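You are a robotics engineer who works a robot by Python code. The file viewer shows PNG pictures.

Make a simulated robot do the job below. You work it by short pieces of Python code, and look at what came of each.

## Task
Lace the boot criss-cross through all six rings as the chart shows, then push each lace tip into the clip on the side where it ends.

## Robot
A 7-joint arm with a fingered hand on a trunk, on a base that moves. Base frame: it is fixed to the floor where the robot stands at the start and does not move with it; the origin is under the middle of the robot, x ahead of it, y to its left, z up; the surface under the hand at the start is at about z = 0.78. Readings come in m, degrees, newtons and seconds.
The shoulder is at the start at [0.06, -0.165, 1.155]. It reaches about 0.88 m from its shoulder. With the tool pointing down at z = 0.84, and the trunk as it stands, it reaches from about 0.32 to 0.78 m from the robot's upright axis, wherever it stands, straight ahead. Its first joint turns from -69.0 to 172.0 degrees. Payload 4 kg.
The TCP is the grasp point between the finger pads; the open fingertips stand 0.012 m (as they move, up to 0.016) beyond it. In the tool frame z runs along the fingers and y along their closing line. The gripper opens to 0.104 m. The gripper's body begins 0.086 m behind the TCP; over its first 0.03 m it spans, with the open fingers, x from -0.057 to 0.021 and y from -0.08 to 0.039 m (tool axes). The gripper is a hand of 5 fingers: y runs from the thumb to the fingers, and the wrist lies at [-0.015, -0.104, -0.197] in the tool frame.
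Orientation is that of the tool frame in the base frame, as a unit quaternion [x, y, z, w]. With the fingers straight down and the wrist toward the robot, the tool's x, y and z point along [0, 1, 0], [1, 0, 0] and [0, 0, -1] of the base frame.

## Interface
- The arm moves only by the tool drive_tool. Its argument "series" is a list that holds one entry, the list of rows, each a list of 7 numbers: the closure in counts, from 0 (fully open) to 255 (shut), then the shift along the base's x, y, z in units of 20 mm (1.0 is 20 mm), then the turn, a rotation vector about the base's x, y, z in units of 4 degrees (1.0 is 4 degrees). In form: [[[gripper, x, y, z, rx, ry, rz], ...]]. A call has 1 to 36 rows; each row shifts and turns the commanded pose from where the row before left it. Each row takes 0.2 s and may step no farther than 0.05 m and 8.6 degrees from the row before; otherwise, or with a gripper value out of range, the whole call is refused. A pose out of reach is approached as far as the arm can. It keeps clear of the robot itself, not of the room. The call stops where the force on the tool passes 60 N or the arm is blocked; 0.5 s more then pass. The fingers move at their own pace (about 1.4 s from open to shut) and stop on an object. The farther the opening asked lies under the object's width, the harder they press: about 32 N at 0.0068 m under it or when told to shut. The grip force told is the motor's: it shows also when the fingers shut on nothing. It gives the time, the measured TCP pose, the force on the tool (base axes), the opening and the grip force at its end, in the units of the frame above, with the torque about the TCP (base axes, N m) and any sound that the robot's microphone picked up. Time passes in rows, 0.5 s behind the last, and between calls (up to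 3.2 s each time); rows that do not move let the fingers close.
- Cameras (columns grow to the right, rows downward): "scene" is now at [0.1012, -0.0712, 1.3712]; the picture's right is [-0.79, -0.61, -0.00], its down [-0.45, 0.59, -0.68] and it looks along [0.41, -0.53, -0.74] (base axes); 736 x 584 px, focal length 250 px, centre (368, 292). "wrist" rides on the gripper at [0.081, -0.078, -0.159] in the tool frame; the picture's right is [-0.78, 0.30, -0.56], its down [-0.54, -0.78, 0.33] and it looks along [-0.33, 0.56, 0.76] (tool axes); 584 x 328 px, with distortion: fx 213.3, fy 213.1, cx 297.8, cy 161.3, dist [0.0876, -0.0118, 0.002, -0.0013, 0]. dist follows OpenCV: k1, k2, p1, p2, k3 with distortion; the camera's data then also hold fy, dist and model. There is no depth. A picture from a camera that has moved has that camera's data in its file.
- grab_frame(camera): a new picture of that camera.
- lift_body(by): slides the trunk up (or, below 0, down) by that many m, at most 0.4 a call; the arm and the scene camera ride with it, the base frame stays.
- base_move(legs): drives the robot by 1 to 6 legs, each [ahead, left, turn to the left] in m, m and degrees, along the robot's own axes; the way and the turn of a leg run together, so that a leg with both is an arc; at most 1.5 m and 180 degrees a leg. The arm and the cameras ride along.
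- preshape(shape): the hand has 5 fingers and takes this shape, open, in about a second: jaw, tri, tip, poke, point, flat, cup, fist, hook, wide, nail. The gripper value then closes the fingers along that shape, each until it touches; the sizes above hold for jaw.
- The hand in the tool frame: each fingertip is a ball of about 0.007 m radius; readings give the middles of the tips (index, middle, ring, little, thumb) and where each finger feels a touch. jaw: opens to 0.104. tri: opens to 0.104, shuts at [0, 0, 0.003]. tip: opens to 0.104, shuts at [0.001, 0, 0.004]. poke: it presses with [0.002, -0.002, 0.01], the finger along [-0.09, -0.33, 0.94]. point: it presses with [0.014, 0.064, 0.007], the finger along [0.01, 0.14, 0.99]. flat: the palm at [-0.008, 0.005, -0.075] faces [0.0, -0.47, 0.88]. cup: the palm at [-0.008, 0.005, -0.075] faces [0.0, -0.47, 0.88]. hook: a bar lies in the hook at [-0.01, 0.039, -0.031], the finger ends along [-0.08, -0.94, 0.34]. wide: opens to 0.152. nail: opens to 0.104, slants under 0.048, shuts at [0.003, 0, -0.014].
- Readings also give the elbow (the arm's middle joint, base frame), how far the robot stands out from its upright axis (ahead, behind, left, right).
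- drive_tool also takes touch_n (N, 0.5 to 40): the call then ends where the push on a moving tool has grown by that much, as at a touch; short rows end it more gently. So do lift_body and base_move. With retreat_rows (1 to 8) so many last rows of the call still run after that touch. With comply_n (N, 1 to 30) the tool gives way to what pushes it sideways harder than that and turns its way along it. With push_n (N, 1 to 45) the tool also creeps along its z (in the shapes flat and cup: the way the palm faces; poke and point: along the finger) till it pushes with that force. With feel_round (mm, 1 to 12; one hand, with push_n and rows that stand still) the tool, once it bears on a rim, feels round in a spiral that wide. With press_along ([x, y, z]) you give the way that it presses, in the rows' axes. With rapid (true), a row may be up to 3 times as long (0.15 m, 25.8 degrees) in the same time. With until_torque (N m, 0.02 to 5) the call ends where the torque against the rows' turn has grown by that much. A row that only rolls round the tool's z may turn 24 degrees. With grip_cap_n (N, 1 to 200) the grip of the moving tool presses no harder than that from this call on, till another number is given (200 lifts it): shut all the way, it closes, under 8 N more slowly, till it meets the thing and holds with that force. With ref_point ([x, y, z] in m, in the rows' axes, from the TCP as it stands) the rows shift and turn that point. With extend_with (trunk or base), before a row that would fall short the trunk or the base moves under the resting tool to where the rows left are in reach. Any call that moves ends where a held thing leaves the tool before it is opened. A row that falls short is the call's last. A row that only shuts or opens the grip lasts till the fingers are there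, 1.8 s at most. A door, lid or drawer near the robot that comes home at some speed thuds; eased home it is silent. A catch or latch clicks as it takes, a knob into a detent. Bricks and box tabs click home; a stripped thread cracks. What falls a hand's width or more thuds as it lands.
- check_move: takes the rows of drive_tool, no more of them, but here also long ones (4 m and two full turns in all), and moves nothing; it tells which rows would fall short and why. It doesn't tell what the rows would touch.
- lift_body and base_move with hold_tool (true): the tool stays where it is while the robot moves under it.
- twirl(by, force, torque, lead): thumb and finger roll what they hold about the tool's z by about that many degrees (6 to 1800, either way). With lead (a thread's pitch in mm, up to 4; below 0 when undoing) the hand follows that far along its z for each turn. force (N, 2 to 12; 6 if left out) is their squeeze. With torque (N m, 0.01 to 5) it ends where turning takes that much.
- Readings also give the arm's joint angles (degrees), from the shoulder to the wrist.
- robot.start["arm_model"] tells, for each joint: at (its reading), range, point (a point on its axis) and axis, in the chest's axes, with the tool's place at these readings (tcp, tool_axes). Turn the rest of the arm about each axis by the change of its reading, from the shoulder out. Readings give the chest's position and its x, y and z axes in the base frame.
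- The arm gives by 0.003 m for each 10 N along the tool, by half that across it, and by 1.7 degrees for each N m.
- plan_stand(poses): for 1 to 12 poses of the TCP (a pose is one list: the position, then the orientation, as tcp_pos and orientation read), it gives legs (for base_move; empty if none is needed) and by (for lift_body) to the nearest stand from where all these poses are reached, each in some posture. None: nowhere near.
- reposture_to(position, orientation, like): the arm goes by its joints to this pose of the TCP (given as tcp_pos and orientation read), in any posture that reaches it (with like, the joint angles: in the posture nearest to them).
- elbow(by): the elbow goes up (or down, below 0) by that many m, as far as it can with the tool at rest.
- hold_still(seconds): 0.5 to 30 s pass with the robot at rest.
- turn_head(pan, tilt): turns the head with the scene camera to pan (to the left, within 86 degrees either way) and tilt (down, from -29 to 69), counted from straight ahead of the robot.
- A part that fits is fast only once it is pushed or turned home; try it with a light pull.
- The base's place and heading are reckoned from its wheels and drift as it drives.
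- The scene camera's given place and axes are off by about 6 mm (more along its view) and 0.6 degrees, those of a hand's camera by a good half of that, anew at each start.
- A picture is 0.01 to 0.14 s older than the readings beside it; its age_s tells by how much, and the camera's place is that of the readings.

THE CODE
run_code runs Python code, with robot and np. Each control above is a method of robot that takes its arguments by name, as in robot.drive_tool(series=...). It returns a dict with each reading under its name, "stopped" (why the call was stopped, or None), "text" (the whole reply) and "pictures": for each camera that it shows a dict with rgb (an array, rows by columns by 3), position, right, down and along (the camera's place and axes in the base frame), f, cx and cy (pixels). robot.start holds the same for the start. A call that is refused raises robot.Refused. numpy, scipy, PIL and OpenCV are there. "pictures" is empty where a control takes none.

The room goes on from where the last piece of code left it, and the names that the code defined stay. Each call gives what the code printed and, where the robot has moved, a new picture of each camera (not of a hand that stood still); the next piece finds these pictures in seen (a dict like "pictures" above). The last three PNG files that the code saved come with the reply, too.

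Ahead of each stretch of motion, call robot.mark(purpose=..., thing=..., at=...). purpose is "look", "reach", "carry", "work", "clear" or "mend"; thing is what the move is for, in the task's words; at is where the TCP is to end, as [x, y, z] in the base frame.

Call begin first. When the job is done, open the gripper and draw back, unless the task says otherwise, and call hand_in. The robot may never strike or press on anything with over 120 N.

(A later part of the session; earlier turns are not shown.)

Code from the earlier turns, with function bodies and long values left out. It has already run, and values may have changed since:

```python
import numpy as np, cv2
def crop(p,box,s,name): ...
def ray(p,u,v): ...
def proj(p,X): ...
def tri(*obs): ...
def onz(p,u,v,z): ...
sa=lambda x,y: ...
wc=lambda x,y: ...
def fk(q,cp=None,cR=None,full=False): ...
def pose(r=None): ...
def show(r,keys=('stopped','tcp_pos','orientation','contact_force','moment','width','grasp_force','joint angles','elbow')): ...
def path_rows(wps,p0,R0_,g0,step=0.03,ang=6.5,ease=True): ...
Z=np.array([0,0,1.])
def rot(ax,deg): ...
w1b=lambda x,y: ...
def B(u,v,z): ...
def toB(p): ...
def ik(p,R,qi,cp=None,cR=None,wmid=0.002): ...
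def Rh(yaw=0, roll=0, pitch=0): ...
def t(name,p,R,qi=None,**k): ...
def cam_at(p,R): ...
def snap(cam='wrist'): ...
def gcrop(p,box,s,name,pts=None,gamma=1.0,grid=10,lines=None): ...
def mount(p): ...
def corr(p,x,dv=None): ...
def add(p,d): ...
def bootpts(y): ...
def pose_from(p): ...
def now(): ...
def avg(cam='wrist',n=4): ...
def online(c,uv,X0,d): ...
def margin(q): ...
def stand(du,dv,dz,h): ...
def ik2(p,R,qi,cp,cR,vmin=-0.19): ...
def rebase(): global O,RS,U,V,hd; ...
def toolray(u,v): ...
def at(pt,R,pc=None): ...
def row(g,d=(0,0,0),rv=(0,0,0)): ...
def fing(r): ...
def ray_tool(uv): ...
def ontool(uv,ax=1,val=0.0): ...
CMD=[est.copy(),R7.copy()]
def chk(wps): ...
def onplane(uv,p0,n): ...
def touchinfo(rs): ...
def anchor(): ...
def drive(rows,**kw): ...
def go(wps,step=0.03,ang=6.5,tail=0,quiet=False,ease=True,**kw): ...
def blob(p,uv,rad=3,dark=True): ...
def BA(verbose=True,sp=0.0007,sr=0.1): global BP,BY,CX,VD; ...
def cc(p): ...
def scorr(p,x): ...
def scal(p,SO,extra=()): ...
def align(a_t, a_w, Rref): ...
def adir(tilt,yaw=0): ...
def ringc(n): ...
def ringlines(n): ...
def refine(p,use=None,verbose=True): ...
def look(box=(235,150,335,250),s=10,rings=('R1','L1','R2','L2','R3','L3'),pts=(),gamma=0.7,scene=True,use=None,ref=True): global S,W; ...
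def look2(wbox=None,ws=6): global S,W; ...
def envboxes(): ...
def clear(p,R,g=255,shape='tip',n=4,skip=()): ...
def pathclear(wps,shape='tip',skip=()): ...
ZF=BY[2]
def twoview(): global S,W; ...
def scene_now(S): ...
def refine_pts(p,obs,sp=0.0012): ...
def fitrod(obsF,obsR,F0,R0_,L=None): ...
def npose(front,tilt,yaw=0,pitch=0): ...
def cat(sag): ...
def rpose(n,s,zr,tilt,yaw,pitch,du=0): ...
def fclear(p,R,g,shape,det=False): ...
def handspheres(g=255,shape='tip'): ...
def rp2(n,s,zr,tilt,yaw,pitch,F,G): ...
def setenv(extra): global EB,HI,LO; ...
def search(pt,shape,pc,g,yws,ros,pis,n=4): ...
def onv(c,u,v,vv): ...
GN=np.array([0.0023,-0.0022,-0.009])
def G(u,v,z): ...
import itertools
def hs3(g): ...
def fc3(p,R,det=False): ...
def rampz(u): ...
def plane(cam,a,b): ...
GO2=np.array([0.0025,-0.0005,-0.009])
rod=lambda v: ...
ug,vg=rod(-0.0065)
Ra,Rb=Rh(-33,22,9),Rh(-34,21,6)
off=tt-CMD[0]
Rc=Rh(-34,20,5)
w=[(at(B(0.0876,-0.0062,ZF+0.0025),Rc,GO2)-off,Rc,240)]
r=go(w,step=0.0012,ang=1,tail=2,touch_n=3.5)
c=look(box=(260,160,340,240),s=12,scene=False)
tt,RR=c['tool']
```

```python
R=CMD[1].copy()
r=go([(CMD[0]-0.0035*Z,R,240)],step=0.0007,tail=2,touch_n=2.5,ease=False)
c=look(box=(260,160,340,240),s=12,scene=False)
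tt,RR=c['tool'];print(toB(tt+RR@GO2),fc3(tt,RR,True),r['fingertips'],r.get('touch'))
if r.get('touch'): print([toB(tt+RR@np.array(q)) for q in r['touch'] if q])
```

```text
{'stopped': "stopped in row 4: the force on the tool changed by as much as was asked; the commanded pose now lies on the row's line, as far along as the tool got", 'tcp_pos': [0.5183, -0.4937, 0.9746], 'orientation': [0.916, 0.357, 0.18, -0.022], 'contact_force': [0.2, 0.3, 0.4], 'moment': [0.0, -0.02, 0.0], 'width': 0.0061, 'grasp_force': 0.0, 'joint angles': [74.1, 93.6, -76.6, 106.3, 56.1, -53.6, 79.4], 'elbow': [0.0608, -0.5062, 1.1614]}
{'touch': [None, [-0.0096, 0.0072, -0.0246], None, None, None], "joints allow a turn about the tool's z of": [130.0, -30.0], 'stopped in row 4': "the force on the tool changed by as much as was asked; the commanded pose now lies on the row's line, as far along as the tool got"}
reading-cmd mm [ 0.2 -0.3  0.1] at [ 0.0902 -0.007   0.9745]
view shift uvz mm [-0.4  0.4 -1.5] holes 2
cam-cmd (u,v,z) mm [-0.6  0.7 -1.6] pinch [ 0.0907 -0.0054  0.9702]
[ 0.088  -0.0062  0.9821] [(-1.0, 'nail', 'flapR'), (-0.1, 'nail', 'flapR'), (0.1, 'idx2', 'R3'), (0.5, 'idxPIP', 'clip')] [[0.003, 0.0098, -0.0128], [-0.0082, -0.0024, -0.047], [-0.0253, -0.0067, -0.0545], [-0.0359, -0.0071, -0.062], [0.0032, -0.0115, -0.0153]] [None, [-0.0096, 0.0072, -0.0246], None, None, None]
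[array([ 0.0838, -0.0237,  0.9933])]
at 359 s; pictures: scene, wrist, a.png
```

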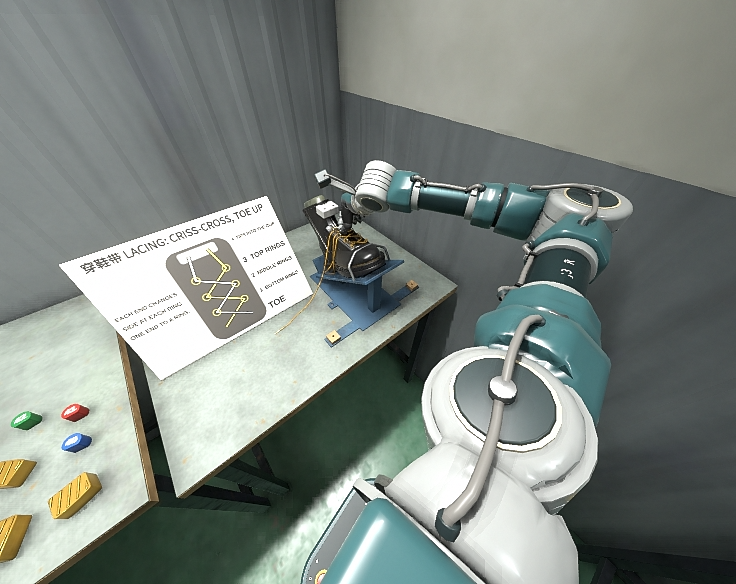

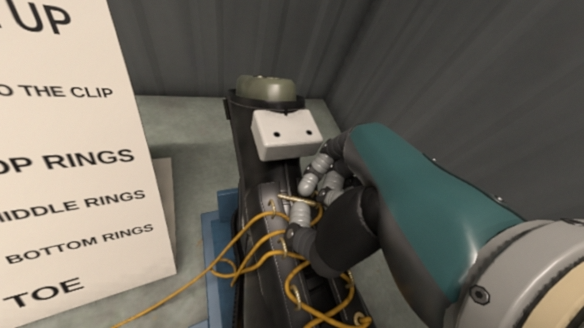

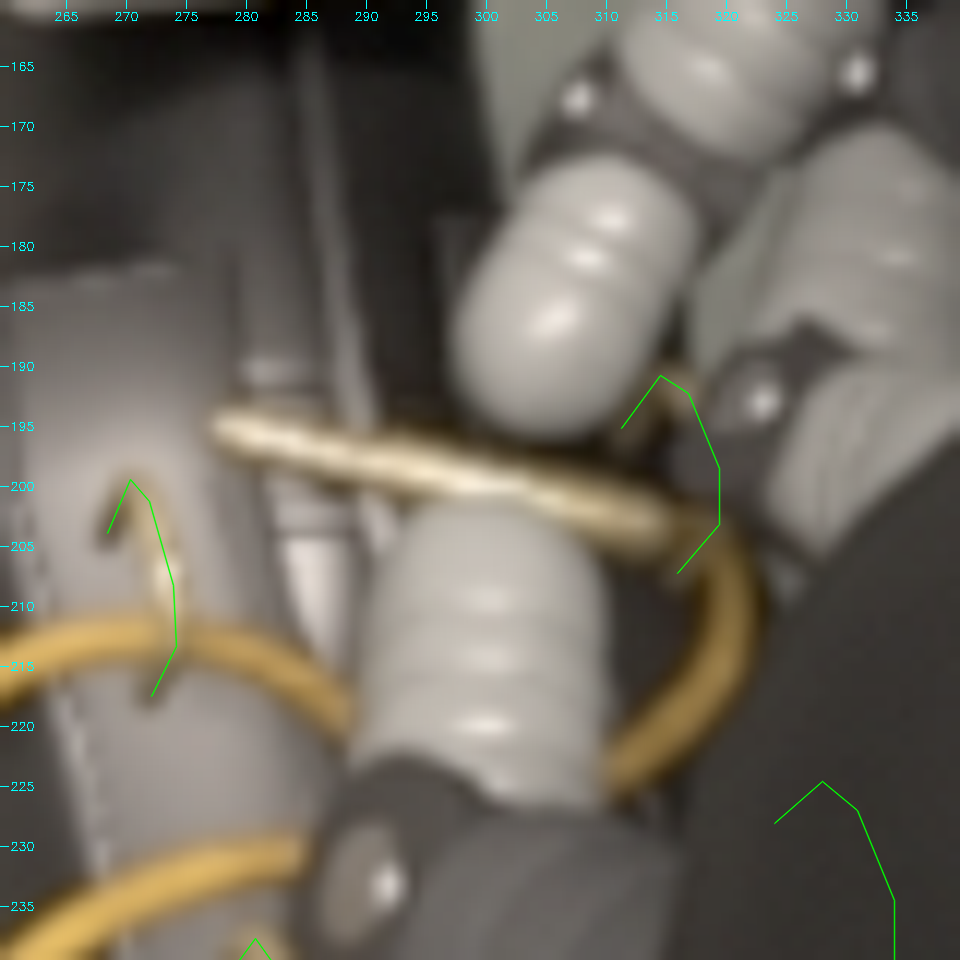

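```python
r=drive([[240,0,0,-0.04,0,0,0],[255,0,0,0,0,0,0],[255,0,0,0,0,0,0],[255,0,0,0,0,0,0]],grip_cap_n=5)
print(r['fingertips'][0],r['fingertips'][4],r.get('touch'),r['grasp_force'],r['width'],r['contact_force'],r['stopped'])
c=look(box=(260,160,340,240),s=12,scene=False)
tt,RR=c['tool'];print(toB(tt+RR@GN))
```

```text
[0.0035, 0.0069, -0.0133] [0.0025, -0.0081, -0.0148] [[0.0005, 0.0013, -0.0089], None, None, None, [0.0022, -0.0027, -0.0079]] 5.5 0.0001 [1.6, 0.1, 2.9] None
view shift uvz mm [-0.1  1.1 -0.6] holes 2
cam-cmd (u,v,z) mm [-0.7 -0.1 -1.2] pinch [ 0.0907 -0.0063  0.9697]
[ 0.0865 -0.0062  0.9815]
at 361 s; pictures: scene, wrist, a.png
```

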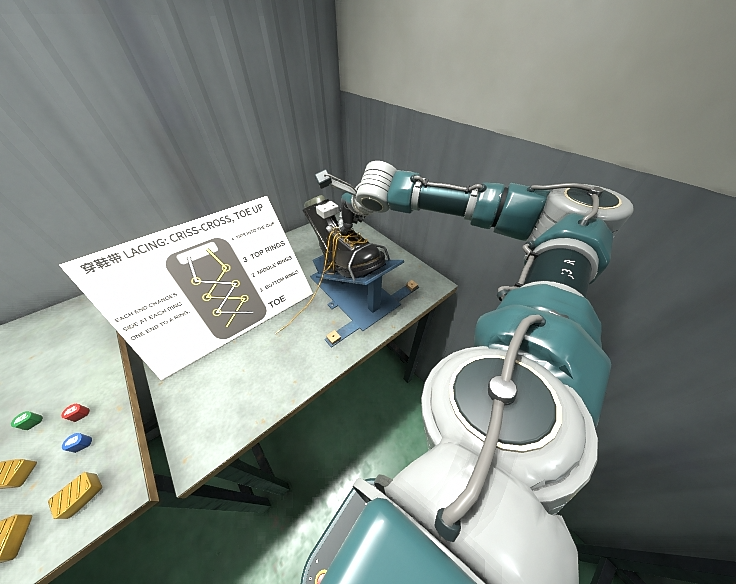

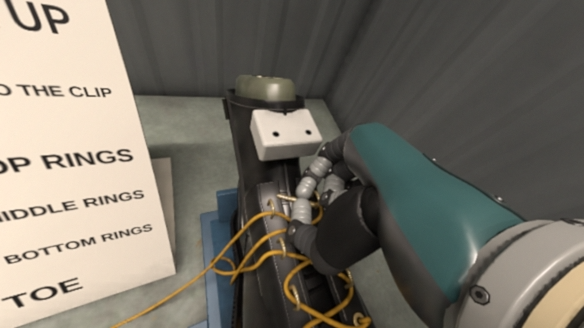

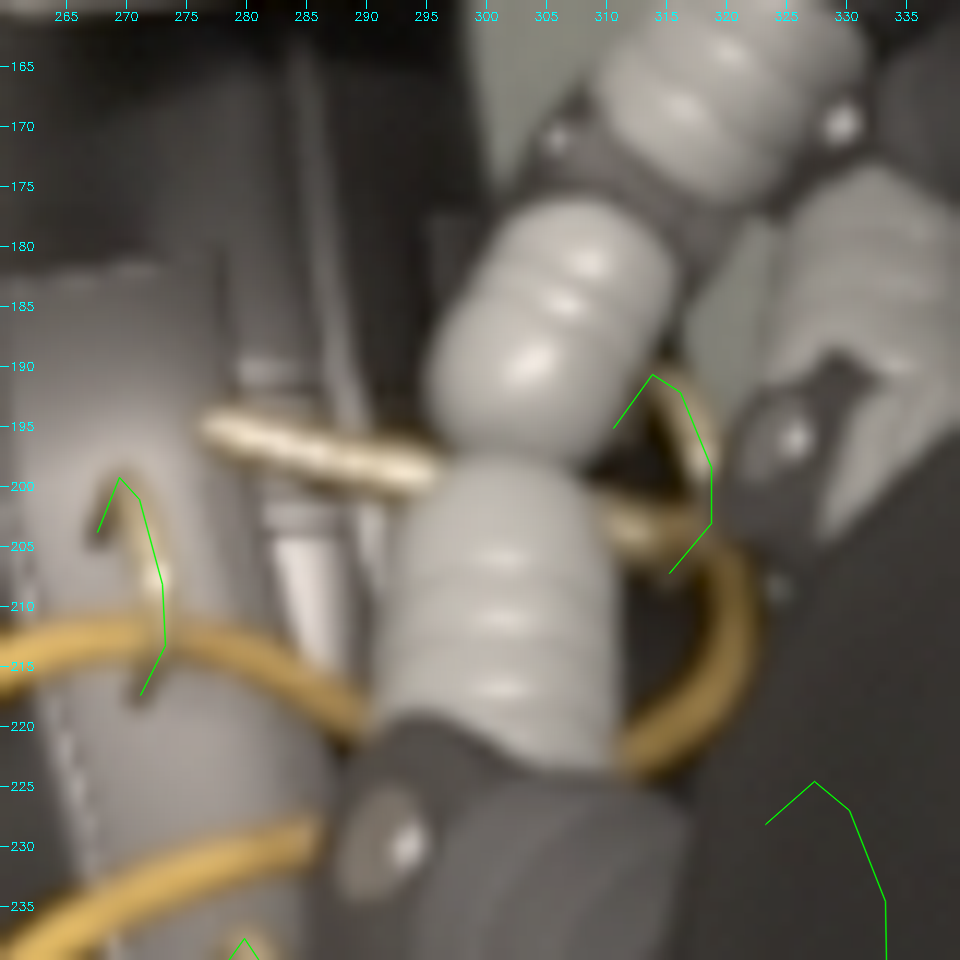

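```python
GN=np.array([0.0023,-0.0007,-0.009])
H3=hs3(255);C3=np.array([h[:3] for h in H3]);r3=np.array([h[3] for h in H3])
g0=toB(tt+RR@GN);print(g0)
WP=[((0.0868,-0.0065,0.9875),(-34,21,6)),((0.083,-0.004,0.997),(-30,23,10)),((0.074,0.004,1.012),(-20,25,12)),((0.062,0.022,1.035),(-8,26,10))]
prev=(g0,(-34,20,5))
for q,a_ in WP:
    for f in (0.33,0.66,1):
        qq=np.array(prev[0])*(1-f)+np.array(q)*f;aa=np.array(prev[1])*(1-f)+np.array(a_)*f;R=Rh(*aa);p=at(B(*qq),R,GN)
        print(qq.round(4),fc3(p,R,True)[:2],toB(p+R@(GN+[0.019,0,0])))
    prev=(q,a_)
```

```text
[ 0.0877 -0.0071  0.9816]
[ 0.0874 -0.0069  0.9836] [(-1.6, 'idx2', 'R3'), (-0.0, 'nail', 'flapR')] [0.0974 0.0079 0.9902]
[ 0.0871 -0.0067  0.9855] [(-1.6, 'idx2', 'R3'), (1.4, 'idxPIP', 'clip')] [0.0971 0.008  0.9922]
[ 0.0868 -0.0065  0.9875] [(-1.0, 'idx2', 'R3'), (1.7, 'idxPIP', 'clip')] [0.0967 0.0082 0.9943]
[ 0.0855 -0.0057  0.9906] [(1.4, 'idx2', 'R3'), (1.8, 'idxPIP', 'clip')] [0.0951 0.0092 0.9976]
[ 0.0843 -0.0048  0.9938] [(2.2, 'idxPIP', 'clip'), (4.3, 'nail', 'R3')] [0.0934 0.0102 1.001 ]
[ 0.083 -0.004  0.997] [(3.0, 'idxPIP', 'clip'), (6.2, 'nail', 'R3')] [0.0917 0.0111 1.0044]
[ 0.08   -0.0014  1.0019] [(5.0, 'idxPIP', 'clip'), (10.0, 'idx3', 'clip')] [0.0878 0.0142 1.0096]
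[0.0771 0.0013 1.0069] [(9.1, 'idxPIP', 'clip'), (12.4, 'idx3', 'clip')] [0.0839 0.0172 1.0147]
[0.074 0.004 1.012] [(14.2, 'idxPIP', 'clip'), (15.8, 'idx3', 'clip')] [0.0799 0.0202 1.02  ]
[0.07   0.0099 1.0196] [(20.8, 'idxPIP', 'clip'), (21.1, 'idx3', 'clip')] [0.0748 0.0264 1.0277]
[0.0661 0.0159 1.0272] [(27.3, 'idx3', 'clip'), (27.7, 'idxPIP', 'clip')] [0.0697 0.0326 1.0354]
[0.062 0.022 1.035] [(34.3, 'idx3', 'clip'), (35.1, 'idxDIP', 'clip')] [0.0644 0.0389 1.0433]
at 361 s; pictures: none, as the robot has not moved
```

```python
off=tt-CMD[0]
WP[0]=((0.0866,-0.0055,0.9875),(-34,20,6))
w=[(at(B(*q),Rh(*a_),GN)-off,Rh(*a_),255) for q,a_ in WP[:3]]
robot.mark(purpose='work',thing='pull the lace through the top right ring',at=list(map(float,B(0.0,0.27,1.06))))
r=go(w,step=0.004,ang=3,tail=1)
c=look(box=(240,150,350,260),s=9)
tt,RR=c['tool'];print(toB(tt+RR@GN),r['fingertips'][0],r['fingertips'][4],r.get('touch'))
```

```text
{'stopped': None, 'tcp_pos': [0.5078, -0.4806, 1.0039], 'orientation': [0.864, 0.445, 0.235, -0.016], 'contact_force': [-0.1, 0.1, 0.0], 'moment': [-0.03, 0.04, -0.03], 'width': 0.0001, 'grasp_force': 5.6, 'joint angles': [73.6, 100.2, -75.9, 109.4, 63.7, -39.5, 67.7], 'elbow': [0.0223, -0.5024, 1.1715]}
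{'touch': [[-0.0006, 0.0026, -0.0076], None, None, None, [-0.0001, -0.0018, -0.0081]], "joints allow a turn about the tool's z of": [140.0, -20.0]}
reading-cmd mm [-0.6 -1.5 -0.5] at [0.0776 0.0047 1.0044]
view shift uvz mm [-0.5 -0.3 -1.1] holes 2
cam-cmd (u,v,z) mm [-0.6 -0.1 -1.6] pinch [0.0784 0.0058 1.0002]
[0.0742 0.004  1.0116] [0.0039, 0.0062, -0.0115] [0.0025, -0.0081, -0.0148] [[-0.0006, 0.0026, -0.0076], None, None, None, [-0.0001, -0.0018, -0.0081]]
at 363 s; pictures: scene, wrist, a.png, c.png
```

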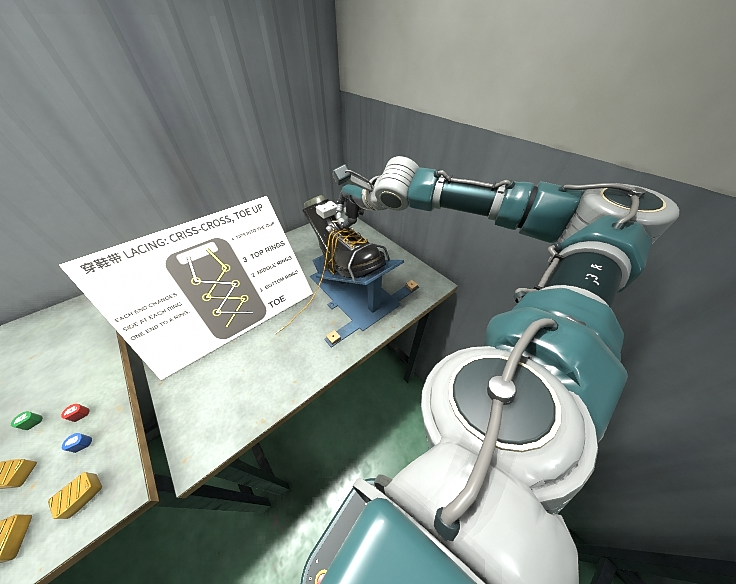

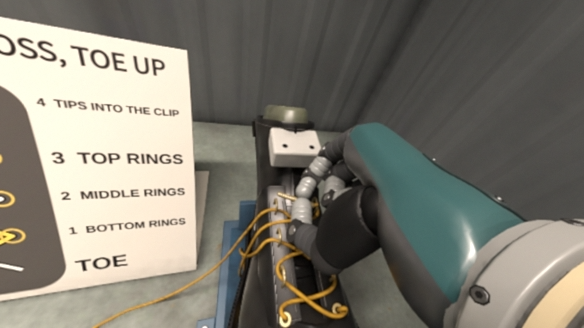

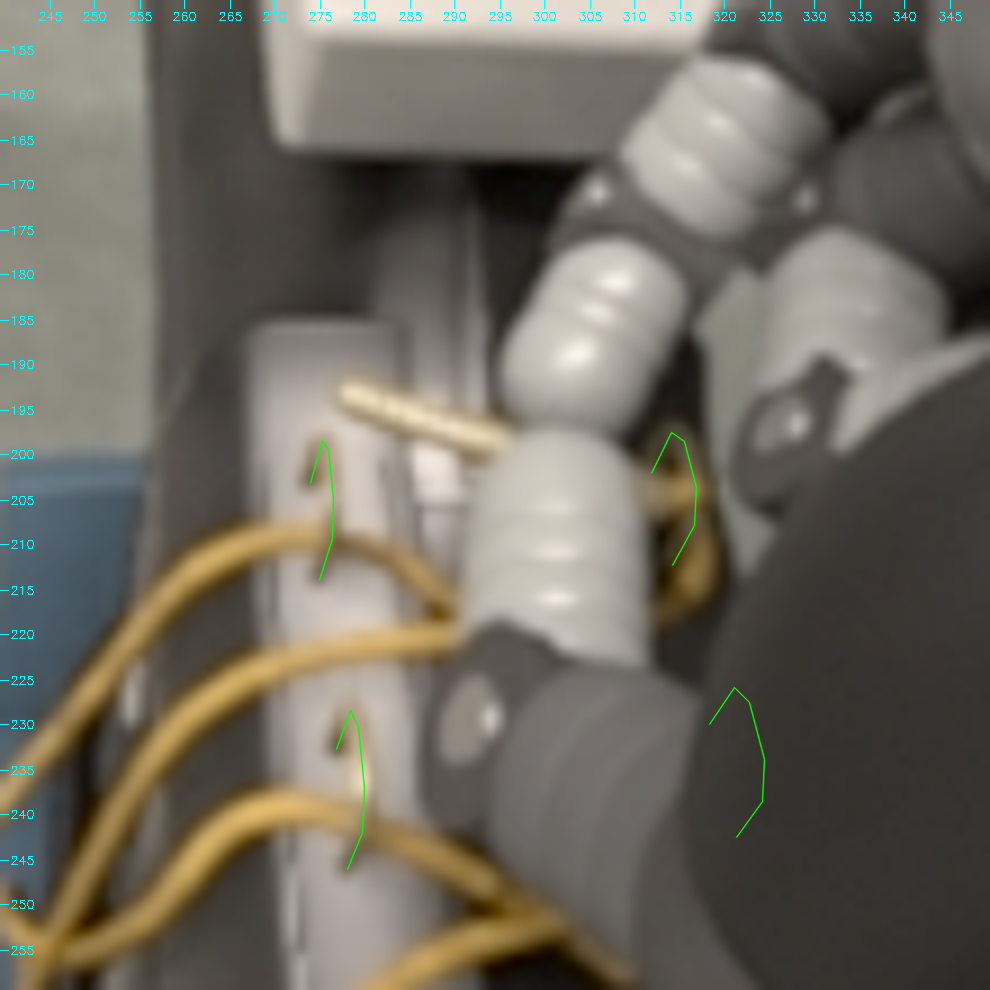

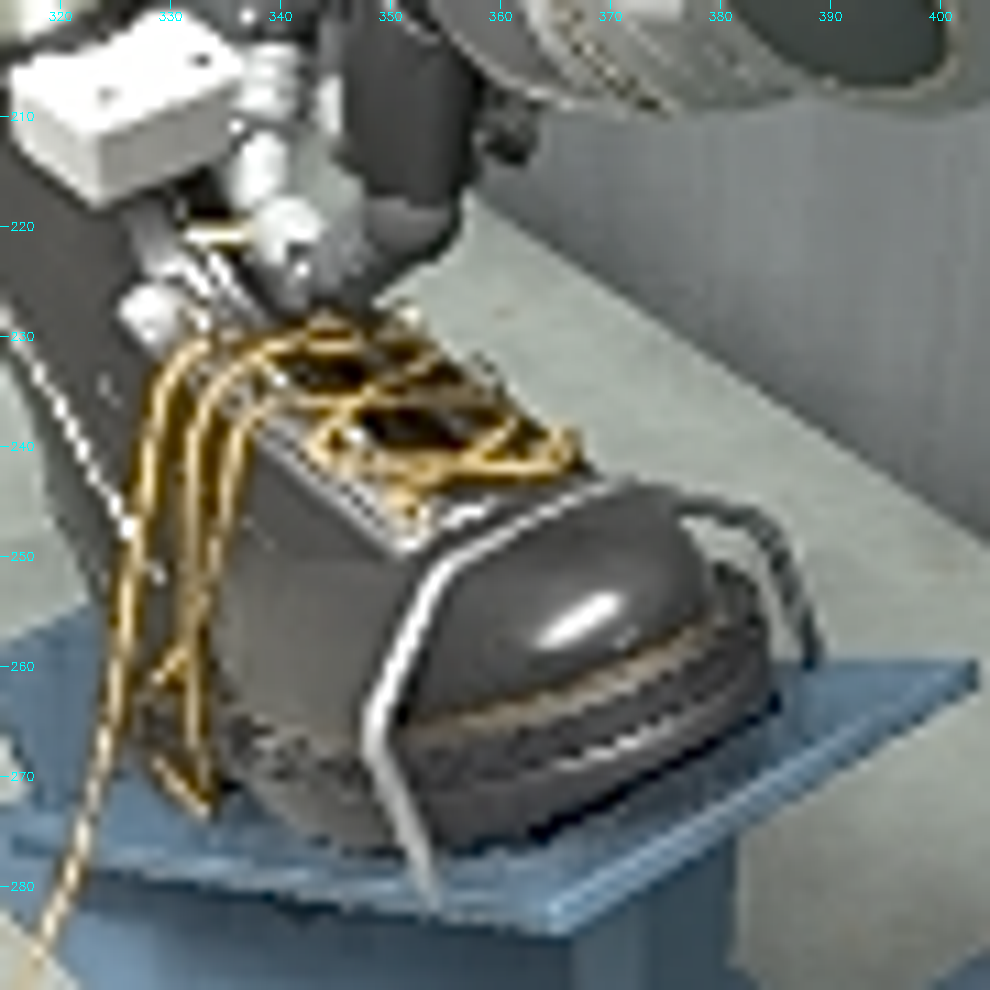

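```python
WP=[((0.066,0.03,1.022),(-5,25,10)),((0.050,0.09,1.028),(10,20,8)),((0.020,0.19,1.03),(15,15,6))]
w=[(at(B(*q),Rh(*a_),GN)-off,Rh(*a_),255) for q,a_ in WP]
setenv([]);print(pathclear(w,'nail'))
r=go(w,step=0.012,ang=4,tail=1)
print(r['fingertips'][0],r['fingertips'][4],r.get('touch'))
W=avg();S=avg('scene',6)
gcrop(S,(290,190,410,310),8,'c.png',gamma=0.7)
gcrop(W,(250,160,350,260),9,'a.png',gamma=0.7)
```

```text
[(16.2, 'idxPIP', 'clip', 0, 16), (18.0, 'idxPIP', 'clip', 1, 16), (20.0, 'idxPIP', 'clip', 2, 16)]
{'stopped': None, 'tcp_pos': [0.4942, -0.2859, 1.0209], 'orientation': [0.693, 0.708, 0.126, -0.06], 'contact_force': [-0.2, 0.0, 0.4], 'moment': [-0.02, -0.01, -0.03], 'width': 0.0001, 'grasp_force': 4.6, 'joint angles': [74.6, 87.5, -66.2, 120.4, 80.3, -54.5, 40.3], 'elbow': [0.0949, -0.5077, 1.154]}
{'touch': [[0.0022, 0.0013, -0.0101], None, None, None, [0.0033, -0.0026, -0.0091]], "joints allow a turn about the tool's z of": [140.0, -190.0]}
reading-cmd mm [-0.9 -0.3 -1.1] at [0.0222 0.1906 1.022 ]
[0.0044, 0.0049, -0.0143] [0.0031, -0.0083, -0.0157] [[0.0022, 0.0013, -0.0101], None, None, None, [0.0033, -0.0026, -0.0091]]
at 368 s; pictures: scene, wrist, c.png, a.png
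```

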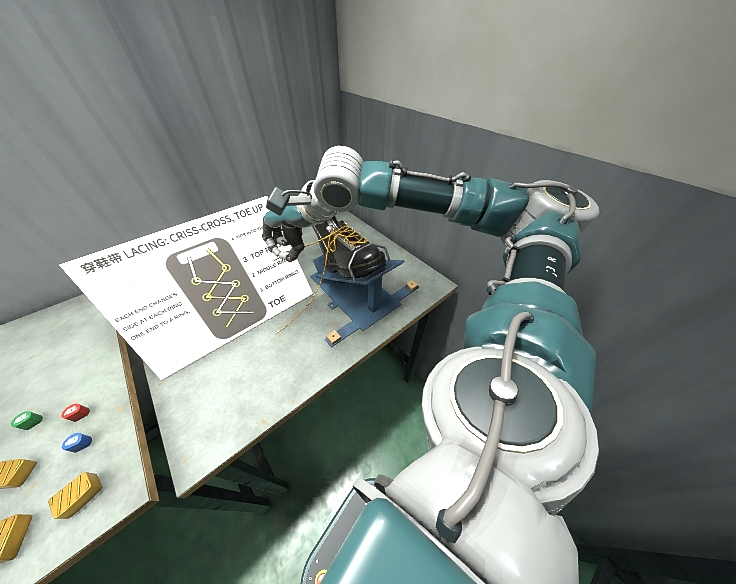

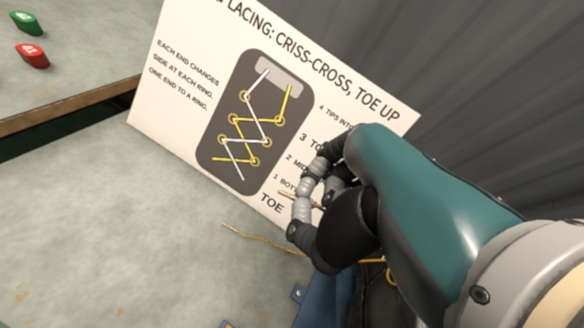

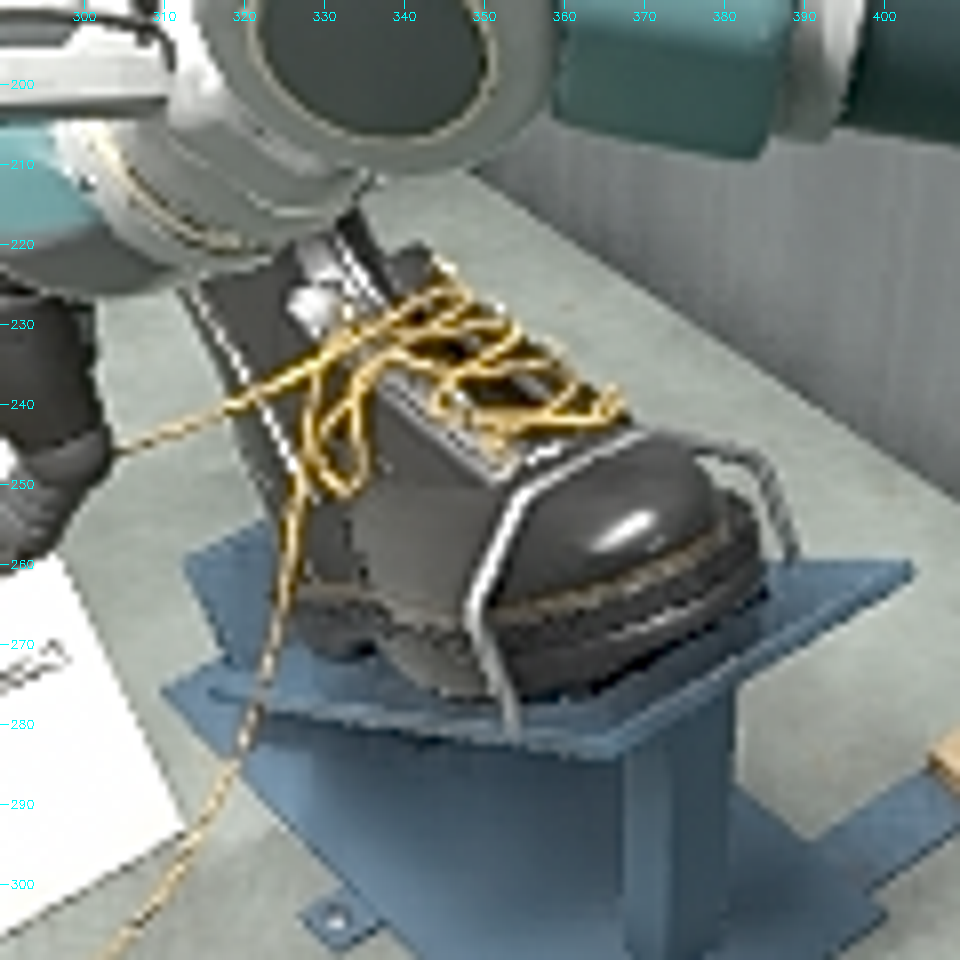

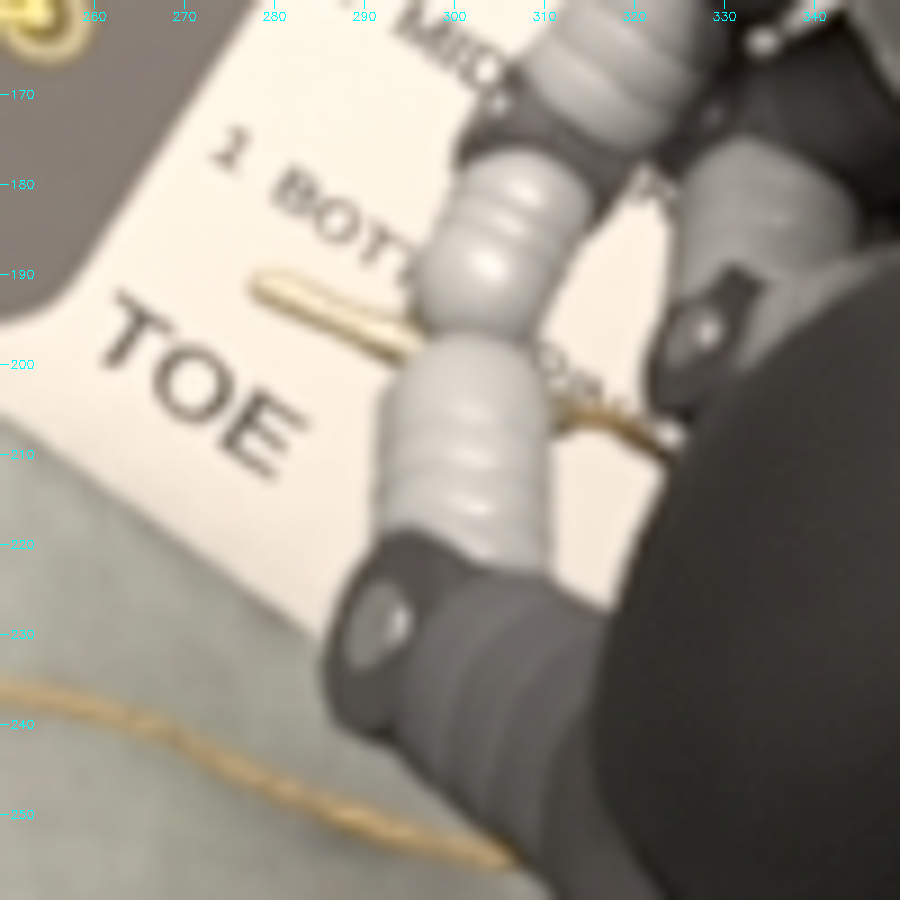

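```python
WP=[((0.0,0.258,1.028),(16,13,6))]
w=[(at(B(*q),Rh(*a_),GN)-off,Rh(*a_),255) for q,a_ in WP]
r=go(w,step=0.009,ang=4,tail=1)
print(r['fingertips'][0],r['fingertips'][4],r.get('touch'))
W=avg();S=avg('scene',8)
gcrop(S,(310,205,380,275),14,'c.png',gamma=0.7)
```

```text
{'stopped': None, 'tcp_pos': [0.4893, -0.2149, 1.0202], 'orientation': [0.686, 0.717, 0.116, -0.048], 'contact_force': [0.2, 0.2, -0.1], 'moment': [0.02, 0.01, -0.04], 'width': 0.0001, 'grasp_force': 5.3, 'joint angles': [77.7, 79.3, -68.1, 127.4, 69.6, -61.5, 54.4], 'elbow': [0.1419, -0.4958, 1.1451]}
{'touch': [[0.0035, 0.0016, -0.0088], None, None, None, [0.0017, -0.0023, -0.0081]], "joints allow a turn about the tool's z of": [120.0, -210.0]}
reading-cmd mm [-1.1  0.3  0.2] at [0.0023 0.2584 1.02  ]
[0.0043, 0.0053, -0.013] [0.0021, -0.0067, -0.0157] [[0.0035, 0.0016, -0.0088], None, None, None, [0.0017, -0.0023, -0.0081]]
at 370 s; pictures: scene, wrist, c.png
```

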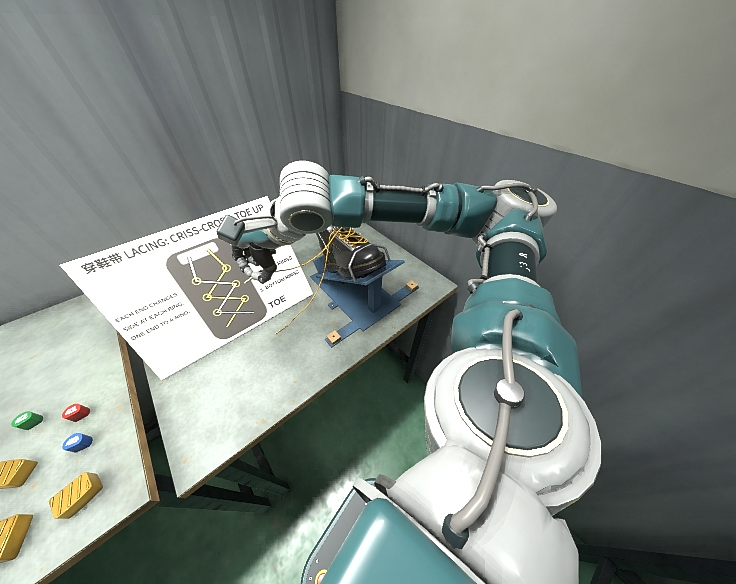

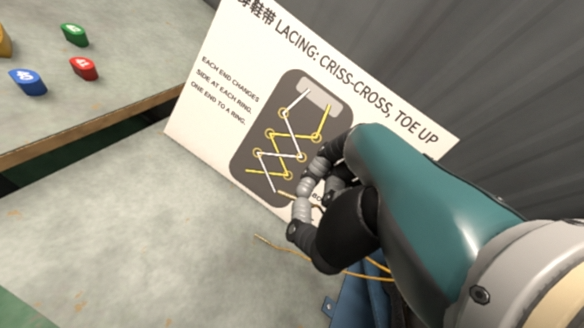

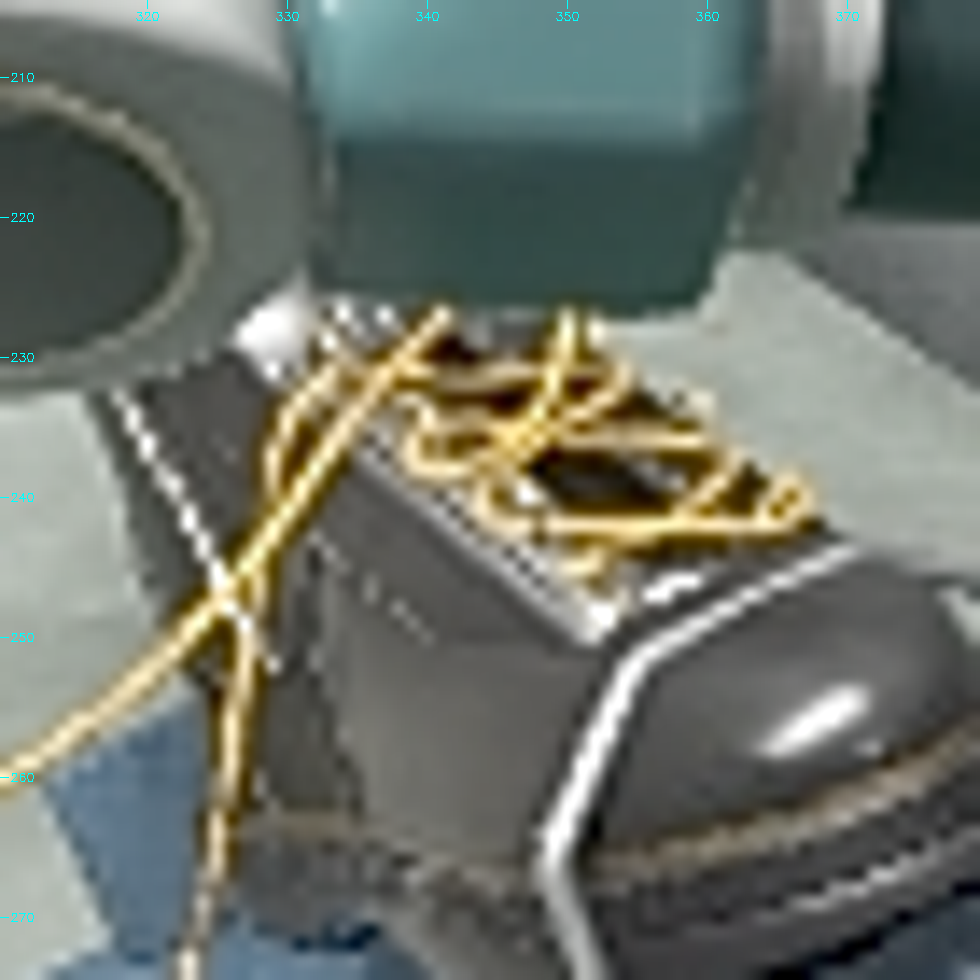

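```python
WP=[((0.0,0.28,1.075),(16,18,6))]
w=[(at(B(*q),Rh(*a_),GN)-off,Rh(*a_),255) for q,a_ in WP]
print(np.linalg.norm(np.array(WP[0][0])-[0.083,-0.02,0.985]))
r=go(w,step=0.007,ang=4,tail=1)
print(r['fingertips'][0],r['fingertips'][4],r.get('touch'))
W=avg();S=avg('scene',8)
gcrop(S,(310,205,380,275),14,'c.png',gamma=0.7)
gcrop(S,(220,190,380,300),6,'a.png',gamma=0.7)
```

```text
0.32402006110733333
{'stopped': None, 'tcp_pos': [0.4928, -0.1936, 1.0664], 'orientation': [0.685, 0.711, 0.141, -0.077], 'contact_force': [1.1, 0.1, 0.1], 'moment': [0.03, 0.01, -0.02], 'width': 0.0001, 'grasp_force': 5.0, 'joint angles': [81.7, 75.7, -64.0, 125.4, 76.2, -65.9, 56.0], 'elbow': [0.161, -0.4926, 1.1503]}
{'touch': [[0.0038, 0.0027, -0.0094], None, None, None, [0.0033, -0.0021, -0.0078]], "joints allow a turn about the tool's z of": [130.0, -210.0]}
reading-cmd mm [-2.4 -0.7 -0.7] at [0.0021 0.2811 1.0671]
[0.0043, 0.0053, -0.013] [0.0021, -0.0067, -0.0157] [[0.0038, 0.0027, -0.0094], None, None, None, [0.0033, -0.0021, -0.0078]]
at 373 s; pictures: scene, wrist, c.png, a.png
```

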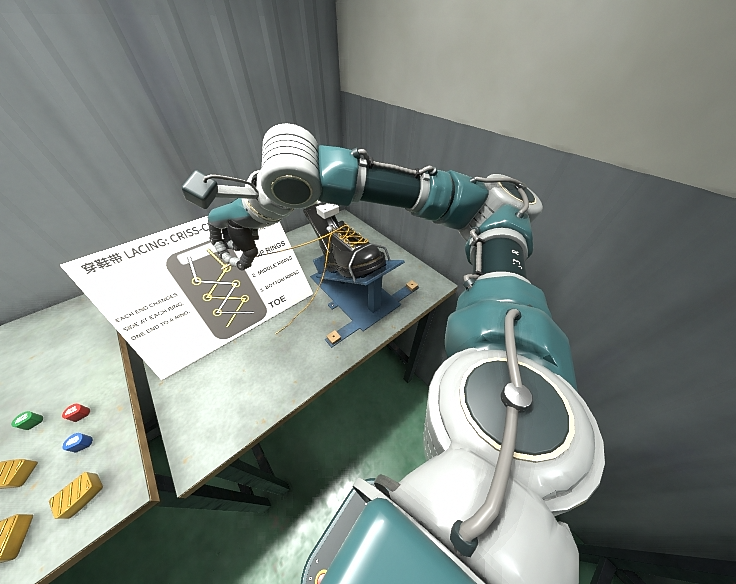

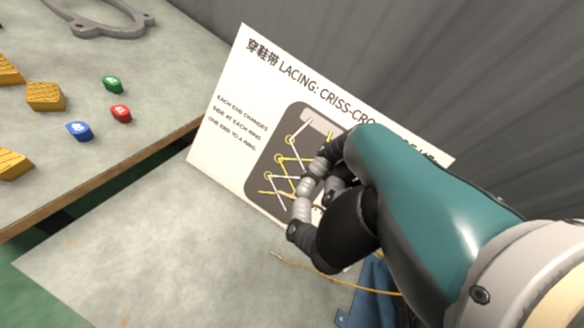

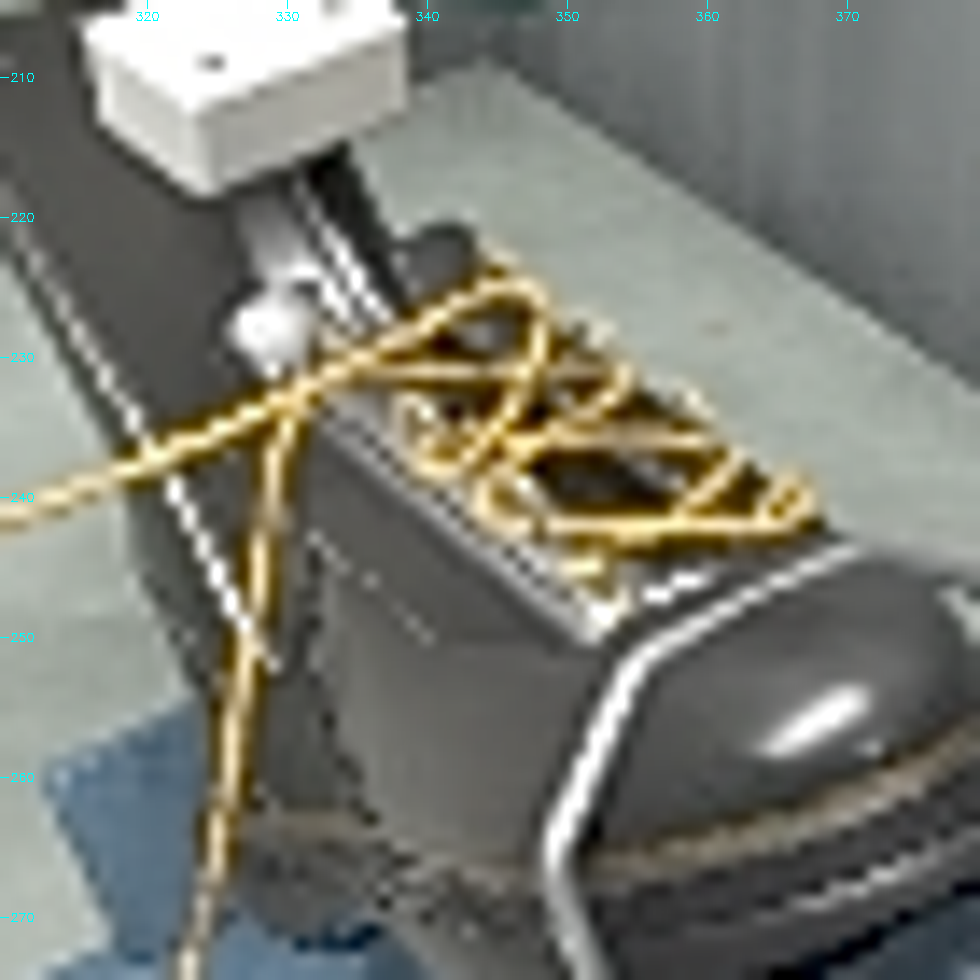

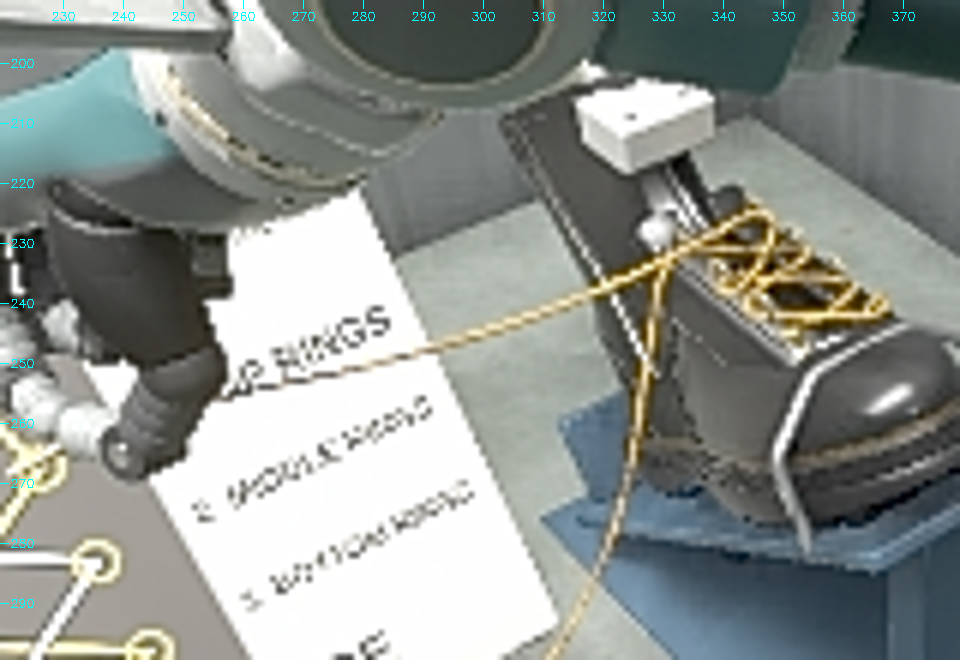

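```python
d=np.array([0.0,0.28,1.075])-[0.083,-0.02,0.985];d/=np.linalg.norm(d)
q=np.array([0.0,0.28,1.075])+0.016*d
r=go([(at(B(*q),Rh(16,18,6),GN)-off,Rh(16,18,6),255)],step=0.004,tail=1,touch_n=3)
print(r['fingertips'][0],r['fingertips'][4],r.get('touch'))
W=avg();S=avg('scene',8)
gcrop(S,(310,205,380,275),14,'c.png',gamma=0.7)
gcrop(S,(220,190,380,300),6,'a.png',gamma=0.7)
gcrop(W,(250,160,350,260),9,'b.png',gamma=0.7)
```

```text
{'stopped': None, 'tcp_pos': [0.4954, -0.1789, 1.0718], 'orientation': [0.685, 0.711, 0.141, -0.077], 'contact_force': [1.0, -0.3, 0.1], 'moment': [0.0, -0.01, -0.03], 'width': 0.0001, 'grasp_force': 5.0, 'joint angles': [82.3, 73.0, -63.7, 125.9, 74.9, -67.9, 58.7], 'elbow': [0.1775, -0.4853, 1.1487]}
{'touch': [[0.0034, 0.0019, -0.0085], None, None, None, [0.002, -0.0021, -0.0084]], "joints allow a turn about the tool's z of": [150.0, -210.0]}
reading-cmd mm [ 0.9 -1.3  0.3] at [-0.002   0.2959  1.0715]
[0.0043, 0.0053, -0.013] [0.0021, -0.0067, -0.0157] [[0.0034, 0.0019, -0.0085], None, None, None, [0.002, -0.0021, -0.0084]]
at 374 s; pictures: scene, wrist, c.png, a.png, b.png
```

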